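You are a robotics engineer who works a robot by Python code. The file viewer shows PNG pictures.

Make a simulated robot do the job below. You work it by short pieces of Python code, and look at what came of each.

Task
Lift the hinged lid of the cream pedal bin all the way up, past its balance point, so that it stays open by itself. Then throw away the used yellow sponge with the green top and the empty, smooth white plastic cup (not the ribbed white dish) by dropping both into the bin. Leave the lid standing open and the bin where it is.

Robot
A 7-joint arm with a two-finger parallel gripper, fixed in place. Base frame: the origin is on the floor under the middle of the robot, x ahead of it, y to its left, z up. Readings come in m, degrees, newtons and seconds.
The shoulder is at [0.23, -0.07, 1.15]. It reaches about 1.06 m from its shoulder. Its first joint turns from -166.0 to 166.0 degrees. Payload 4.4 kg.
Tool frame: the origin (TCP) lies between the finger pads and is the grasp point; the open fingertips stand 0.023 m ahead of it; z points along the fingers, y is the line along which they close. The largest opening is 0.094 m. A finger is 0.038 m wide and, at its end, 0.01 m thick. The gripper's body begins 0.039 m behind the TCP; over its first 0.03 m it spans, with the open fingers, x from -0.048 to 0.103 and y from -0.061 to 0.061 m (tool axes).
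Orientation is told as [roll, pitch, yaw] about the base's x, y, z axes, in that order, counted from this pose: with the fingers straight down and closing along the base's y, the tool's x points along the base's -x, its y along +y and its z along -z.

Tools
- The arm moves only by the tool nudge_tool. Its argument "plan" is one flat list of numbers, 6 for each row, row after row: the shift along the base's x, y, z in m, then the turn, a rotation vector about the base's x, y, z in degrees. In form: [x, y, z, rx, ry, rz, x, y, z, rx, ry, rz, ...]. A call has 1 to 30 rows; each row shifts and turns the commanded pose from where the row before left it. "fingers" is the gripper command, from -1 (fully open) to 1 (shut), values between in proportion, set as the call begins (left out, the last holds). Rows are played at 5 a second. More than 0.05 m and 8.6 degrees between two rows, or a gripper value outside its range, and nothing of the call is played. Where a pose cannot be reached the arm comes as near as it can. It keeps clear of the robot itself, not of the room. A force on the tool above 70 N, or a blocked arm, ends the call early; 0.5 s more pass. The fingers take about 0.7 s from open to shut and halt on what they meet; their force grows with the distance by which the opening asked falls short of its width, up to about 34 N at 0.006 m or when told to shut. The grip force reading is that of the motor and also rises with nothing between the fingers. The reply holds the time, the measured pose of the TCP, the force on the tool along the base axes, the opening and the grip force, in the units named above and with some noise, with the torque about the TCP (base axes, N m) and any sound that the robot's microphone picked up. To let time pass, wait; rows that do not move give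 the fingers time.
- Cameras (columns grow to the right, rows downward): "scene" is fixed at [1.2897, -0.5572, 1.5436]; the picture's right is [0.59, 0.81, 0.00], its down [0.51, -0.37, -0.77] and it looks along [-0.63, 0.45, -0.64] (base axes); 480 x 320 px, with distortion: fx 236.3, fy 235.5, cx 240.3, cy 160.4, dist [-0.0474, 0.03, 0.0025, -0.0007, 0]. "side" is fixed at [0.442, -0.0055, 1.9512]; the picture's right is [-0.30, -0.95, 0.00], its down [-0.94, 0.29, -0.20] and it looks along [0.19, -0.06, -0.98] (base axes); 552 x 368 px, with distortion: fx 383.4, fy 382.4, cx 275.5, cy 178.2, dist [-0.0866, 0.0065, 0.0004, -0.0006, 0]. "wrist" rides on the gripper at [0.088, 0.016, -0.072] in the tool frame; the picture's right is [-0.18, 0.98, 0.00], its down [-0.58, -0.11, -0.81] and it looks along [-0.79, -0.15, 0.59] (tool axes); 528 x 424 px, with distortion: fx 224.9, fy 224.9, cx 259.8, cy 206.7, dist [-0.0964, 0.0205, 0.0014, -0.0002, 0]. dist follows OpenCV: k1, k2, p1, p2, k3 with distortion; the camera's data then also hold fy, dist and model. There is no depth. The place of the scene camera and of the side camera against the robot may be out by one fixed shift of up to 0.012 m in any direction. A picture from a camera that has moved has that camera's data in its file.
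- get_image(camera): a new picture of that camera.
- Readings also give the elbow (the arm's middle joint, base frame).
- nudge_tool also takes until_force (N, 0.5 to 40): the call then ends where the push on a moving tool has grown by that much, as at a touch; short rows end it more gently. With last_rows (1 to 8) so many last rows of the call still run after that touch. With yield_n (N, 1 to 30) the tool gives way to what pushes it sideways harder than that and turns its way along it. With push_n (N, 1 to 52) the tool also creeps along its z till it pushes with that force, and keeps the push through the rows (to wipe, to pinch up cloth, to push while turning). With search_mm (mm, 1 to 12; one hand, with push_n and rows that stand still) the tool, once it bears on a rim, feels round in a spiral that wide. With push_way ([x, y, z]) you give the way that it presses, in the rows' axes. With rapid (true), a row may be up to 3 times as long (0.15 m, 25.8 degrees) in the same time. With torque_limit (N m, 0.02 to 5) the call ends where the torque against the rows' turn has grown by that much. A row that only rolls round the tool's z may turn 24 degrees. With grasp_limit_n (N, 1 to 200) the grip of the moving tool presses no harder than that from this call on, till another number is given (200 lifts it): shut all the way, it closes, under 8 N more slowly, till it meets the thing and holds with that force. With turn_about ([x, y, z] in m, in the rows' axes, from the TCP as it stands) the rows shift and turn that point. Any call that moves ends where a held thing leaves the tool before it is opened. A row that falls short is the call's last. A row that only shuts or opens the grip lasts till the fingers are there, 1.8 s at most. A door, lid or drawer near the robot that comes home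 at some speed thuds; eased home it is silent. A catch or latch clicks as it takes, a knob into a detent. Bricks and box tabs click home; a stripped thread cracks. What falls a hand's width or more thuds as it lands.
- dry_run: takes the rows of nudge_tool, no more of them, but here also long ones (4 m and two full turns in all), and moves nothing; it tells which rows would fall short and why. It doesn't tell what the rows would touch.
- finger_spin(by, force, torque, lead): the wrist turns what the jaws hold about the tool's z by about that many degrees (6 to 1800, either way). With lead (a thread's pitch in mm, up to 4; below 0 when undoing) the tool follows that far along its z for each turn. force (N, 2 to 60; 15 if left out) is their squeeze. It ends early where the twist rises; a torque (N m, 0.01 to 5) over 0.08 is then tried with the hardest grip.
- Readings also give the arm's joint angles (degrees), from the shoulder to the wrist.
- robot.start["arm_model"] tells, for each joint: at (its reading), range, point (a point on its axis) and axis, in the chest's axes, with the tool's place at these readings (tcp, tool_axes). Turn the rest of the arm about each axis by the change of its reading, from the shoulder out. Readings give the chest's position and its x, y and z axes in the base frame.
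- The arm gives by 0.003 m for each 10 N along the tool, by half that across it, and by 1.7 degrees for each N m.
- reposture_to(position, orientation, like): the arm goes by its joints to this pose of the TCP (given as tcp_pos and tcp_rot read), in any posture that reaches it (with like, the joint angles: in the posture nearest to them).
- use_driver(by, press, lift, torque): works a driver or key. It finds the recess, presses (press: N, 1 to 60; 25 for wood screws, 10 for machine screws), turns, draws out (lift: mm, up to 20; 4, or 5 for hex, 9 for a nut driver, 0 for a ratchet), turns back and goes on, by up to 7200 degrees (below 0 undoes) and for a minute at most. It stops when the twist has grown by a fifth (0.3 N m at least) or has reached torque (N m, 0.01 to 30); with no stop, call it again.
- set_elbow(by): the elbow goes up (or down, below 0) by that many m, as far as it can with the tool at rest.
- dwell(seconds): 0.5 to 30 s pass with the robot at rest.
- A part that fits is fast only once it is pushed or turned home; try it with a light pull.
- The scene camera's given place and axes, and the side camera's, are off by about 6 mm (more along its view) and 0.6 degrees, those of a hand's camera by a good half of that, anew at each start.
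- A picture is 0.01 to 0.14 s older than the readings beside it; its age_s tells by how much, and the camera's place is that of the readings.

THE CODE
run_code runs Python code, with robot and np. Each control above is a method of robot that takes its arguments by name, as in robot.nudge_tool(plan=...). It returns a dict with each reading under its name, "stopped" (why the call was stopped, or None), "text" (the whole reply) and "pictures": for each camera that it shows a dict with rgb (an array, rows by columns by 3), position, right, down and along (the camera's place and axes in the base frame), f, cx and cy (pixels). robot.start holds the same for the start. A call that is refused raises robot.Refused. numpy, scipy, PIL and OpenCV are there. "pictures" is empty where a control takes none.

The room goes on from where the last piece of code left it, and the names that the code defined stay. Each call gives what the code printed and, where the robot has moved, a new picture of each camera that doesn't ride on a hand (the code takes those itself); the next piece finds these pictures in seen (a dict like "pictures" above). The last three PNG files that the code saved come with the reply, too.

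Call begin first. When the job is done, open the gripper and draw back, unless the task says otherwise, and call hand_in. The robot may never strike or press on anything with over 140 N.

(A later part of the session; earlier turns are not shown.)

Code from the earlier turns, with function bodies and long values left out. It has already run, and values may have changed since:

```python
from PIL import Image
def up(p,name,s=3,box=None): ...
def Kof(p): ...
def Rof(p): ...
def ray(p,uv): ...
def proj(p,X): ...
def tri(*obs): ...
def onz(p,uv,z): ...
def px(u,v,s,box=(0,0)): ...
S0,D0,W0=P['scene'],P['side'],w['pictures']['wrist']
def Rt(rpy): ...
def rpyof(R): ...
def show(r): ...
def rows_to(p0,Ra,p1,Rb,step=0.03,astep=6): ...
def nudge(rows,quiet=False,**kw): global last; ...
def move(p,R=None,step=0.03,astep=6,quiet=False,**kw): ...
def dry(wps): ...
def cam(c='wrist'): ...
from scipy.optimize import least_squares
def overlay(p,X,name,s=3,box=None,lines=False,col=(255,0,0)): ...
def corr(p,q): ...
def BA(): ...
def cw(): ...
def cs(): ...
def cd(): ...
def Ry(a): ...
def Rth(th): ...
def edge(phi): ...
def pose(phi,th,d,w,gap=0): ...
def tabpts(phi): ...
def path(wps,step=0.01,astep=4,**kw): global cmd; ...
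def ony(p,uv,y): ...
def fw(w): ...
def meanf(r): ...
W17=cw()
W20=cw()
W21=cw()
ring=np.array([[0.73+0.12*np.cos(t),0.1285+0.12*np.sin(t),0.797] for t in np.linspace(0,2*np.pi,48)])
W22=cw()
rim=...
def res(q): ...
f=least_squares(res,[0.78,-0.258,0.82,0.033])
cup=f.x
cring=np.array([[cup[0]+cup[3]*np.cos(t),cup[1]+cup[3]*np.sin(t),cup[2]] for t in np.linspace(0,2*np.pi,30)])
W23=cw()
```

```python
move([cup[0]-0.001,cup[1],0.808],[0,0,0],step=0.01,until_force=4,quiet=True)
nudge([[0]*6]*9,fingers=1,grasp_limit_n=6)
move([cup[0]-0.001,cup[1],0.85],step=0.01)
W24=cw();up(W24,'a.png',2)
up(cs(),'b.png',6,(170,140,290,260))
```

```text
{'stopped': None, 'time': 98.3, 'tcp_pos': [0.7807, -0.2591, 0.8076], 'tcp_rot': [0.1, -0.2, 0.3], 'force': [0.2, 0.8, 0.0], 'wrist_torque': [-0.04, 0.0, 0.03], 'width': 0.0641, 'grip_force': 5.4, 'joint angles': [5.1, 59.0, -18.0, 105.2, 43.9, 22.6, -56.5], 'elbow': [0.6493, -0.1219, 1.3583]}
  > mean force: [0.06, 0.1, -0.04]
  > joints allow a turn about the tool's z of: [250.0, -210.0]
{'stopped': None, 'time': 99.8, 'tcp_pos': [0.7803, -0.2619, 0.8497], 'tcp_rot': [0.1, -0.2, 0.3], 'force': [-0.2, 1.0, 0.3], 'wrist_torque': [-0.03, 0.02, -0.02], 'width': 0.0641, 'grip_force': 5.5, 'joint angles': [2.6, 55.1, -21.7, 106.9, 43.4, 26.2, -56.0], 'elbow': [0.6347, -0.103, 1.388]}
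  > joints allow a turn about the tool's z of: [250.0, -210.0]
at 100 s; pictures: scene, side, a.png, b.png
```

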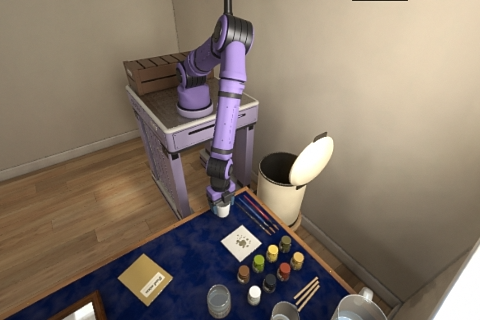

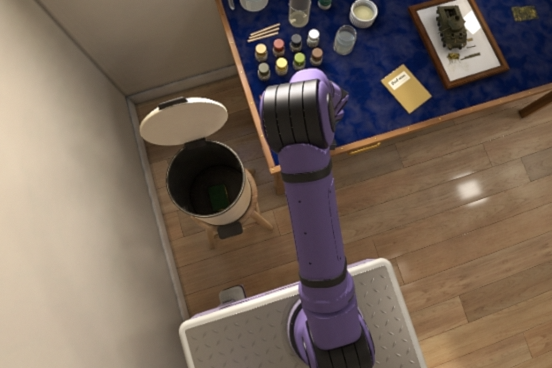

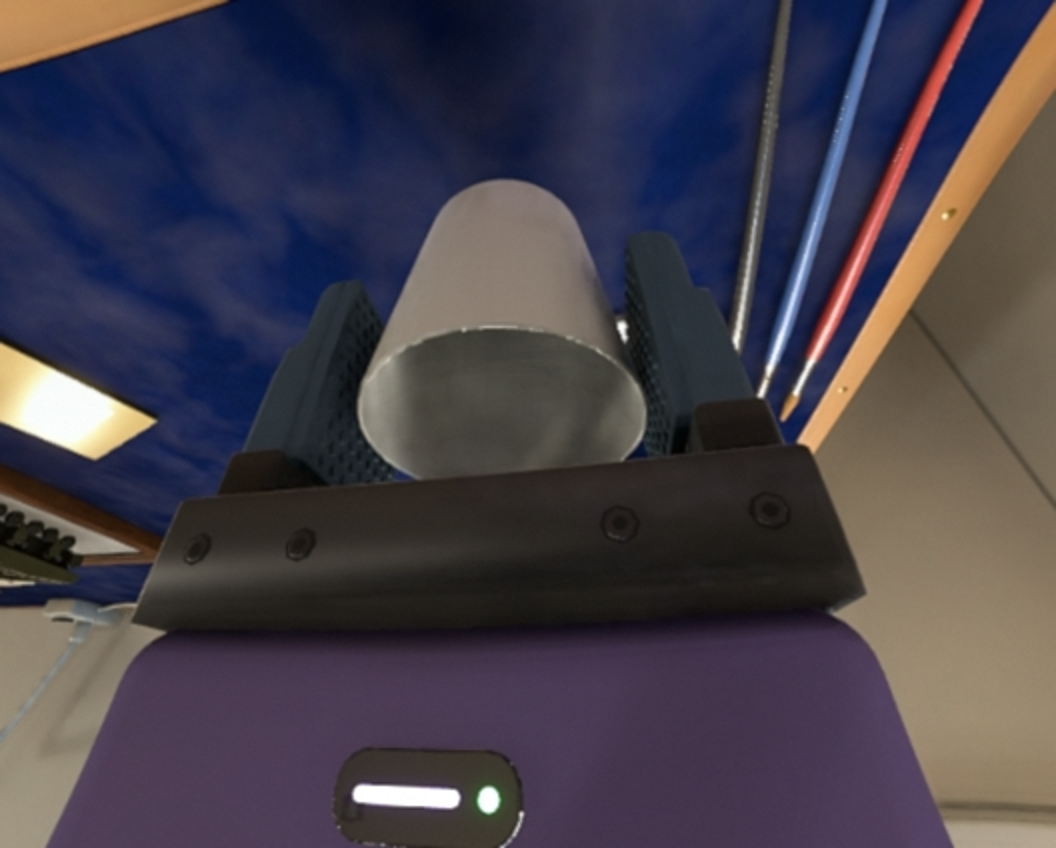

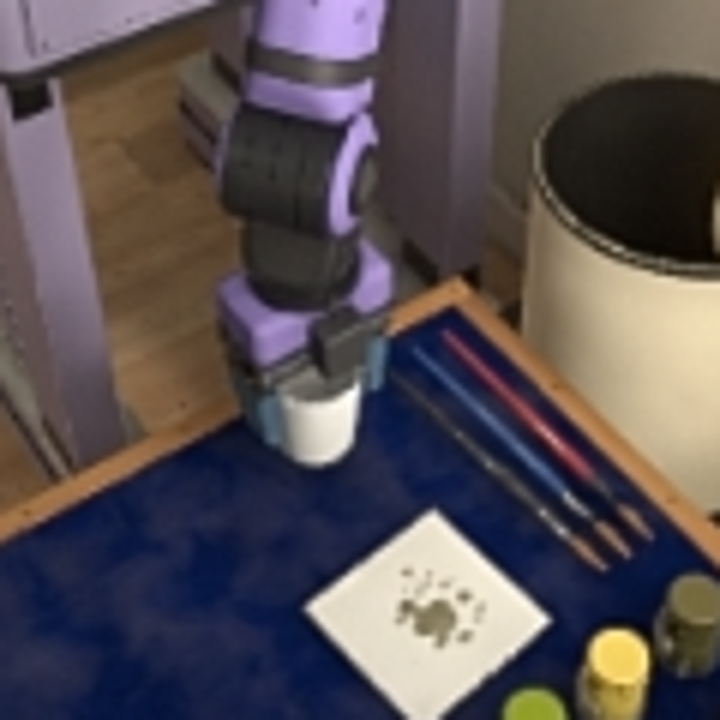

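```python
move([0.76,-0.25,0.95],[0,0,0],step=0.025,quiet=True)
move([0.71,-0.10,0.95],[0,0,0],step=0.025,quiet=True)
move([0.715,0.128,0.94],[0,0,0],step=0.025,quiet=True)
move([0.722,0.128,0.87],[0,0,0],step=0.02)
W25=cw();overlay(W25,ring,'a.png',2)
```

```text
{'stopped': None, 'time': 106.7, 'tcp_pos': [0.7224, 0.1279, 0.8695], 'tcp_rot': [0.0, 0.2, 0.4], 'force': [-0.6, 1.1, 0.8], 'wrist_torque': [-0.03, -0.03, -0.04], 'width': 0.0641, 'grip_force': 5.2, 'joint angles': [-39.4, 50.5, -21.7, 115.7, 47.3, 23.1, -20.3], 'elbow': [0.536, 0.1614, 1.4144]}
  > joints allow a turn about the tool's z of: [210.0, -250.0]
at 107 s; pictures: scene, side, a.png
```

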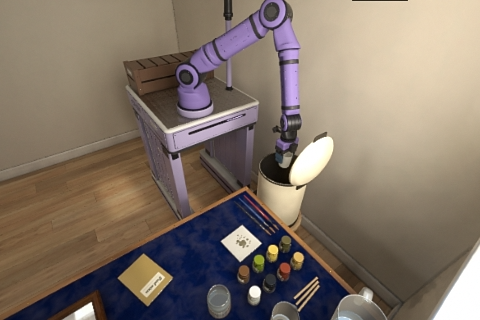

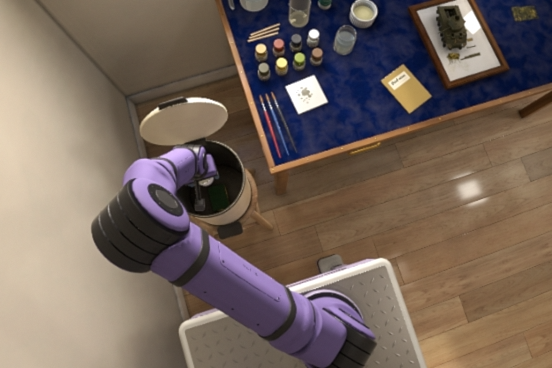

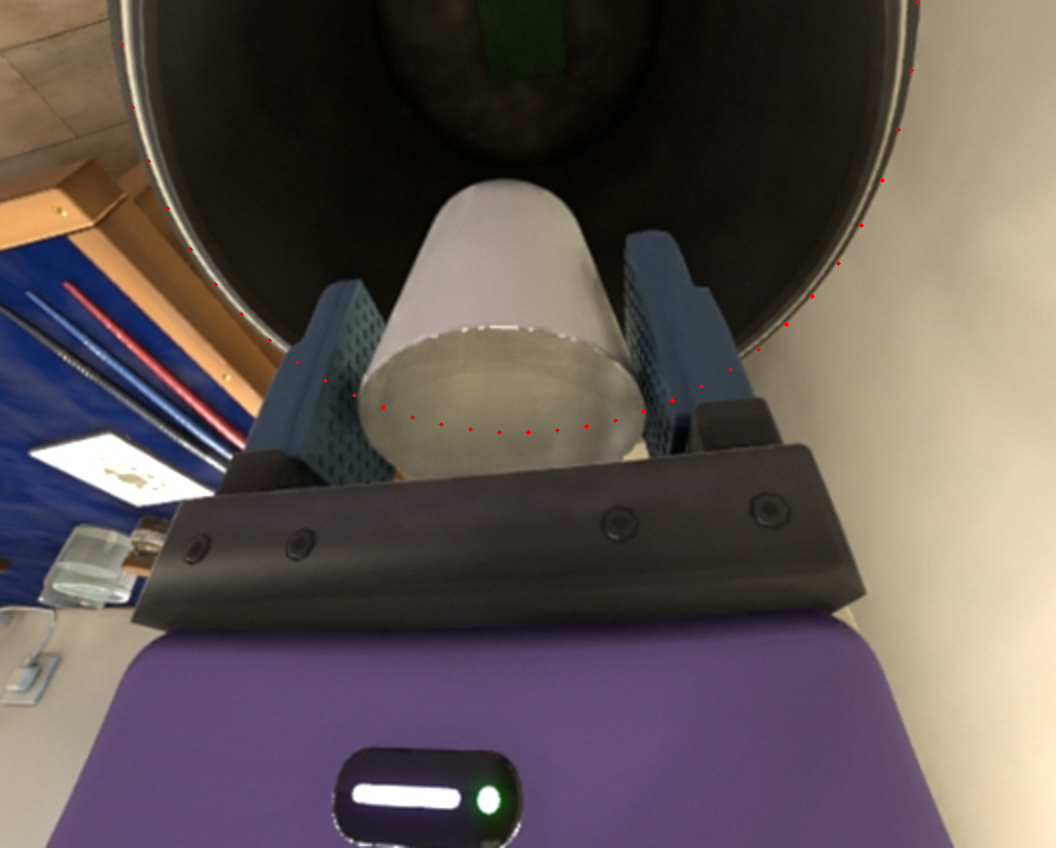

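```python
move([0.726,0.128,0.795],[0,0,0],step=0.01,until_force=5,quiet=True)
nudge([[0]*6]*6,fingers=-1)
move([0.70,0.128,0.92],[0,0,0],step=0.025,quiet=True)
move([0.66,0.128,0.95],[0,0,0],step=0.025)
W26=cw();overlay(W26,ring,'a.png',2)
```

```text
{'stopped': None, 'time': 111.7, 'tcp_pos': [0.7244, 0.1268, 0.7943], 'tcp_rot': [-0.1, 0.1, -0.1], 'force': [0.8, -0.3, -0.2], 'wrist_torque': [0.02, 0.01, -0.01], 'width': 0.0941, 'grip_force': 0.0, 'joint angles': [-34.3, 58.1, -15.2, 112.4, 51.1, 16.4, -23.8], 'elbow': [0.58, 0.157, 1.3606]}
  > mean force: [-0.05, -0.29, -0.02]
  > joints allow a turn about the tool's z of: [210.0, -260.0]
  > heard: thud
{'stopped': None, 'time': 114.5, 'tcp_pos': [0.6591, 0.1287, 0.9497], 'tcp_rot': [0.1, -0.2, -0.1], 'force': [0.1, 0.7, 0.4], 'wrist_torque': [-0.01, -0.02, 0.01], 'width': 0.0941, 'grip_force': 0.0, 'joint angles': [-47.4, 38.3, -26.9, 126.8, 43.8, 23.9, -15.4], 'elbow': [0.4577, 0.1546, 1.4953]}
  > joints allow a turn about the tool's z of: [210.0, -260.0]
at 115 s; pictures: scene, side, a.png
```

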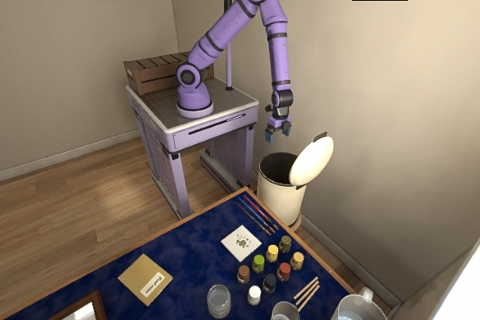

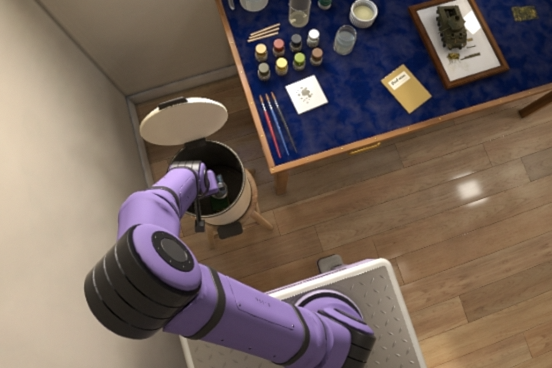

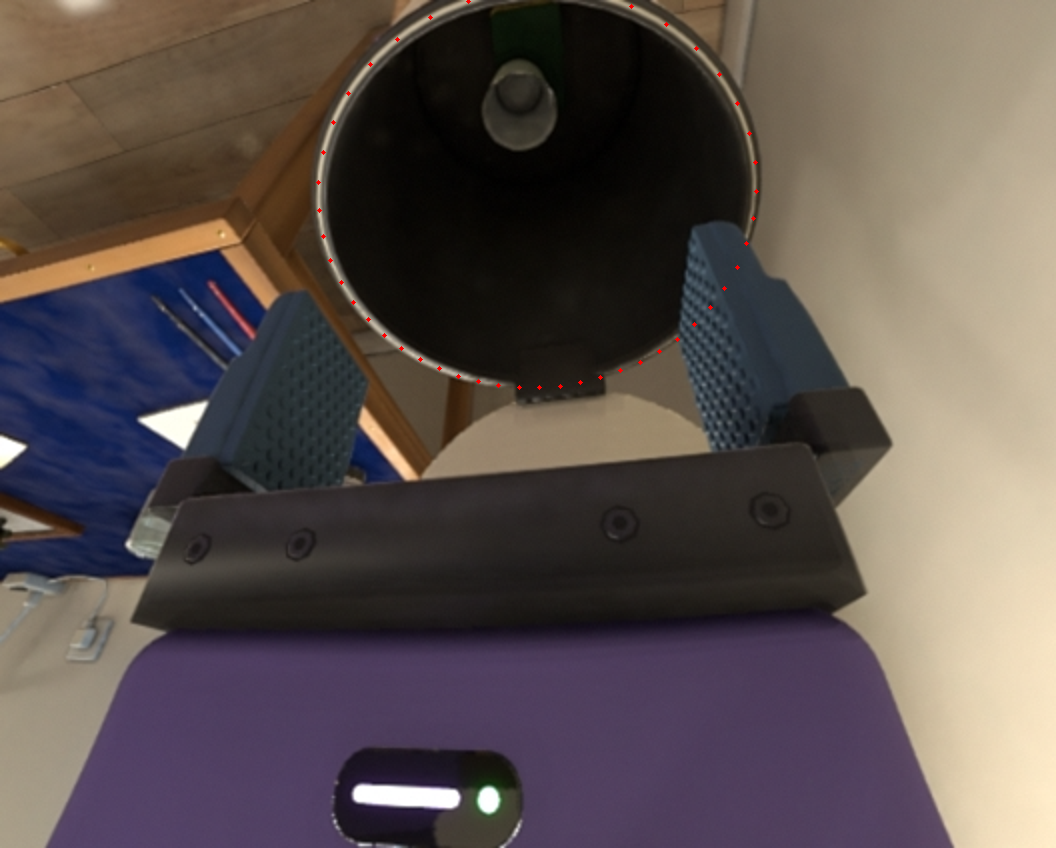

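```python
move([0.60,0.15,1.15],[0,0,0],quiet=True)
move([0.46,0.30,1.26],[0,0,0])
last=robot.dwell(seconds=5);show(last)
D1=cam('side');S1=cam('scene')
Image.fromarray(np.hstack([D0['rgb'][:260,120:552],D1['rgb'][:260,120:552]]).astype(np.uint8)).resize((1728,520),Image.BICUBIC).save('a.png')
Image.fromarray(np.hstack([S0['rgb'][110:,40:400],S1['rgb'][110:,40:400]]).astype(np.uint8)).resize((1728,504),Image.BICUBIC).save('b.png')
up(D1,'c.png',6,(125,85,285,255))
```

```text
{'stopped': None, 'time': 118.5, 'tcp_pos': [0.4574, 0.3003, 1.2612], 'tcp_rot': [0.3, 0.0, 0.4], 'force': [0.6, -0.1, -0.3], 'wrist_torque': [0.01, -0.02, -0.03], 'width': 0.0941, 'grip_force': 0.1, 'joint angles': [-100.3, 2.5, -43.2, 118.9, 2.2, 59.0, 55.7], 'elbow': [0.2493, -0.0161, 1.6167]}
  > joints allow a turn about the tool's z of: [140.0, -220.0]
{'stopped': None, 'time': 123.5, 'tcp_pos': [0.4576, 0.3001, 1.2617], 'tcp_rot': [0.4, 0.1, 0.5], 'force': [0.2, 0.1, -0.7], 'wrist_torque': [0.01, -0.02, 0.02], 'width': 0.0941, 'grip_force': 0.0, 'joint angles': [-100.3, 2.4, -43.2, 118.9, 2.3, 59.1, 55.6], 'elbow': [0.2493, -0.0161, 1.6167]}
  > mean force: [-0.13, 0.09, -0.02]
at 123 s; pictures: scene, side, a.png, b.png, c.png
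```

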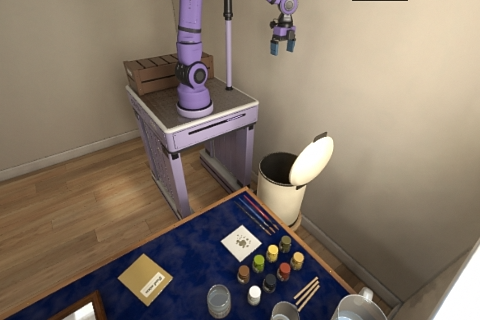

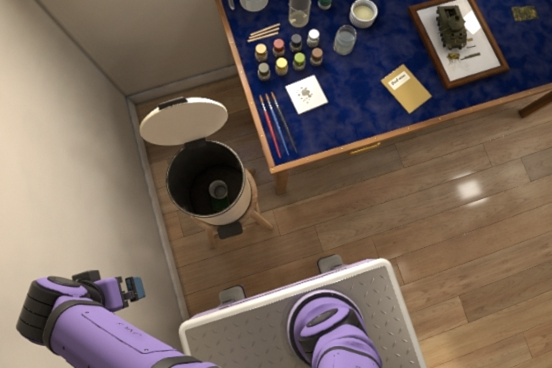

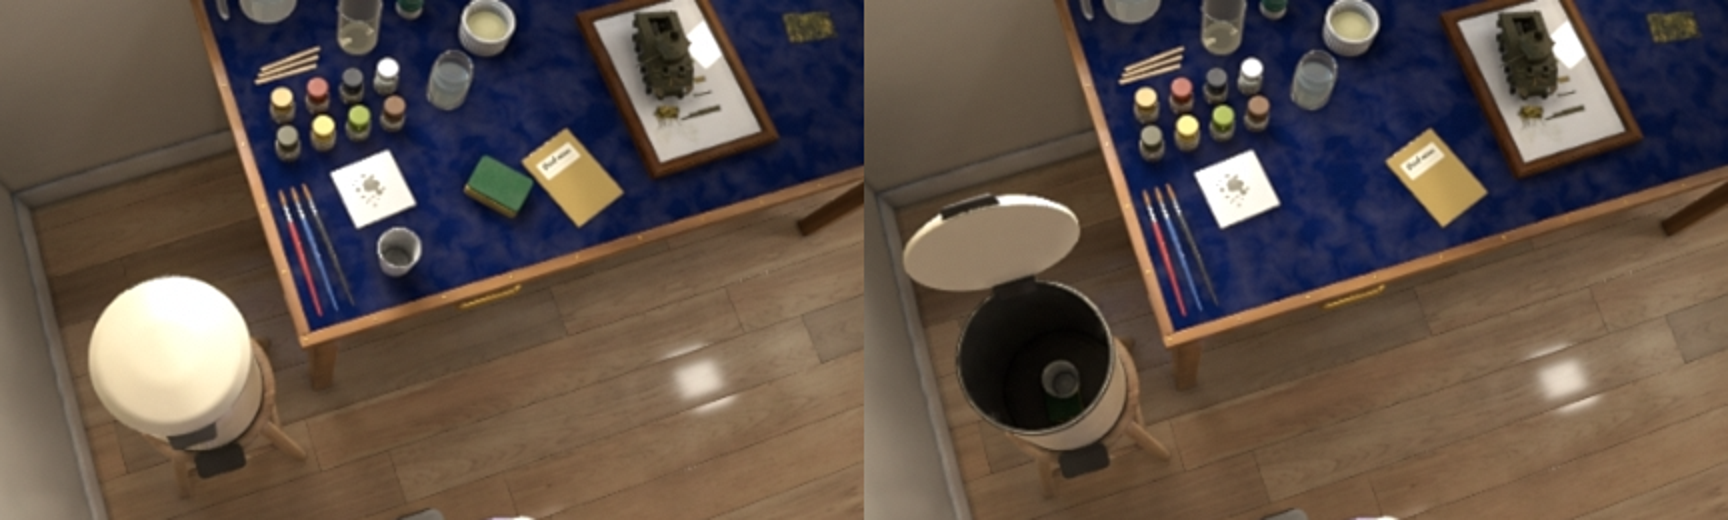

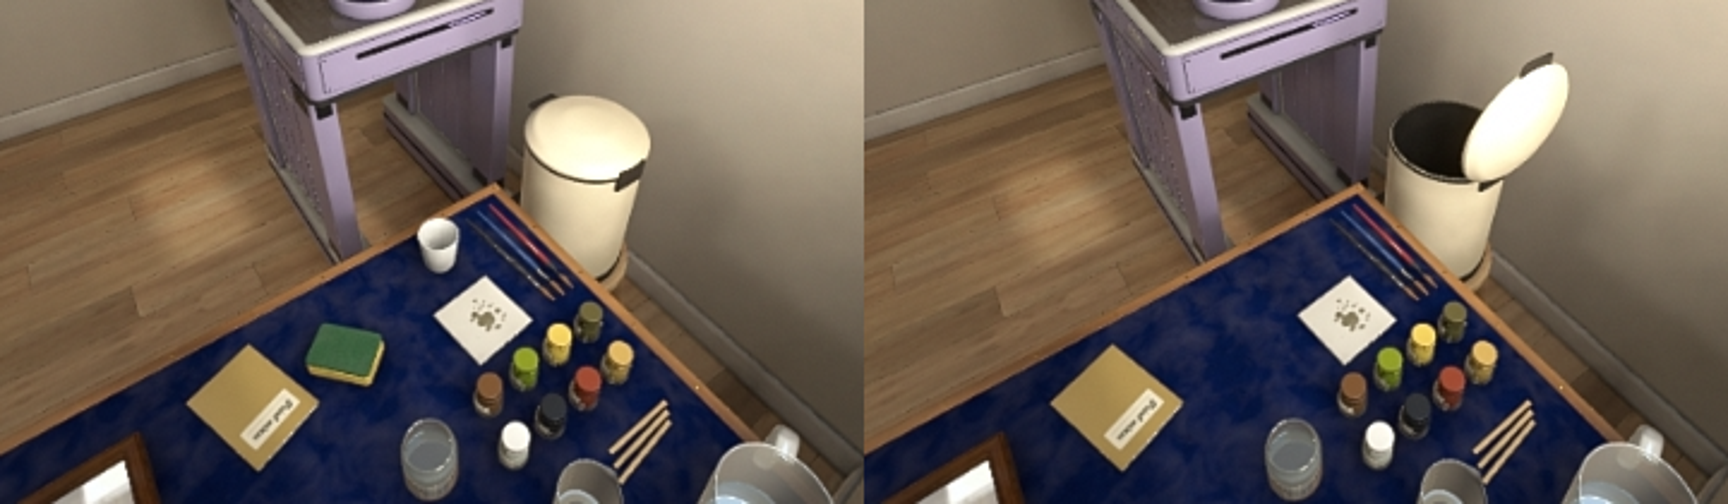

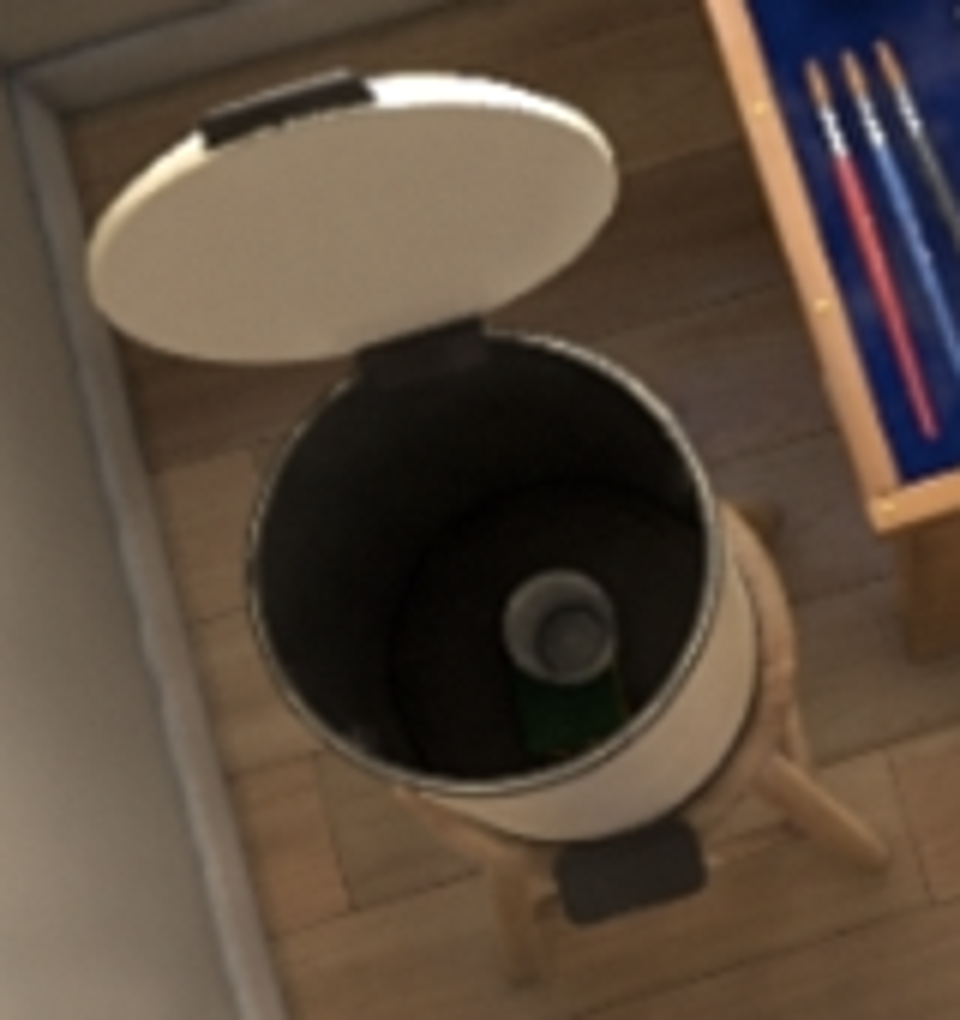

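Request:
hand_in()

```text
Handed in.
```

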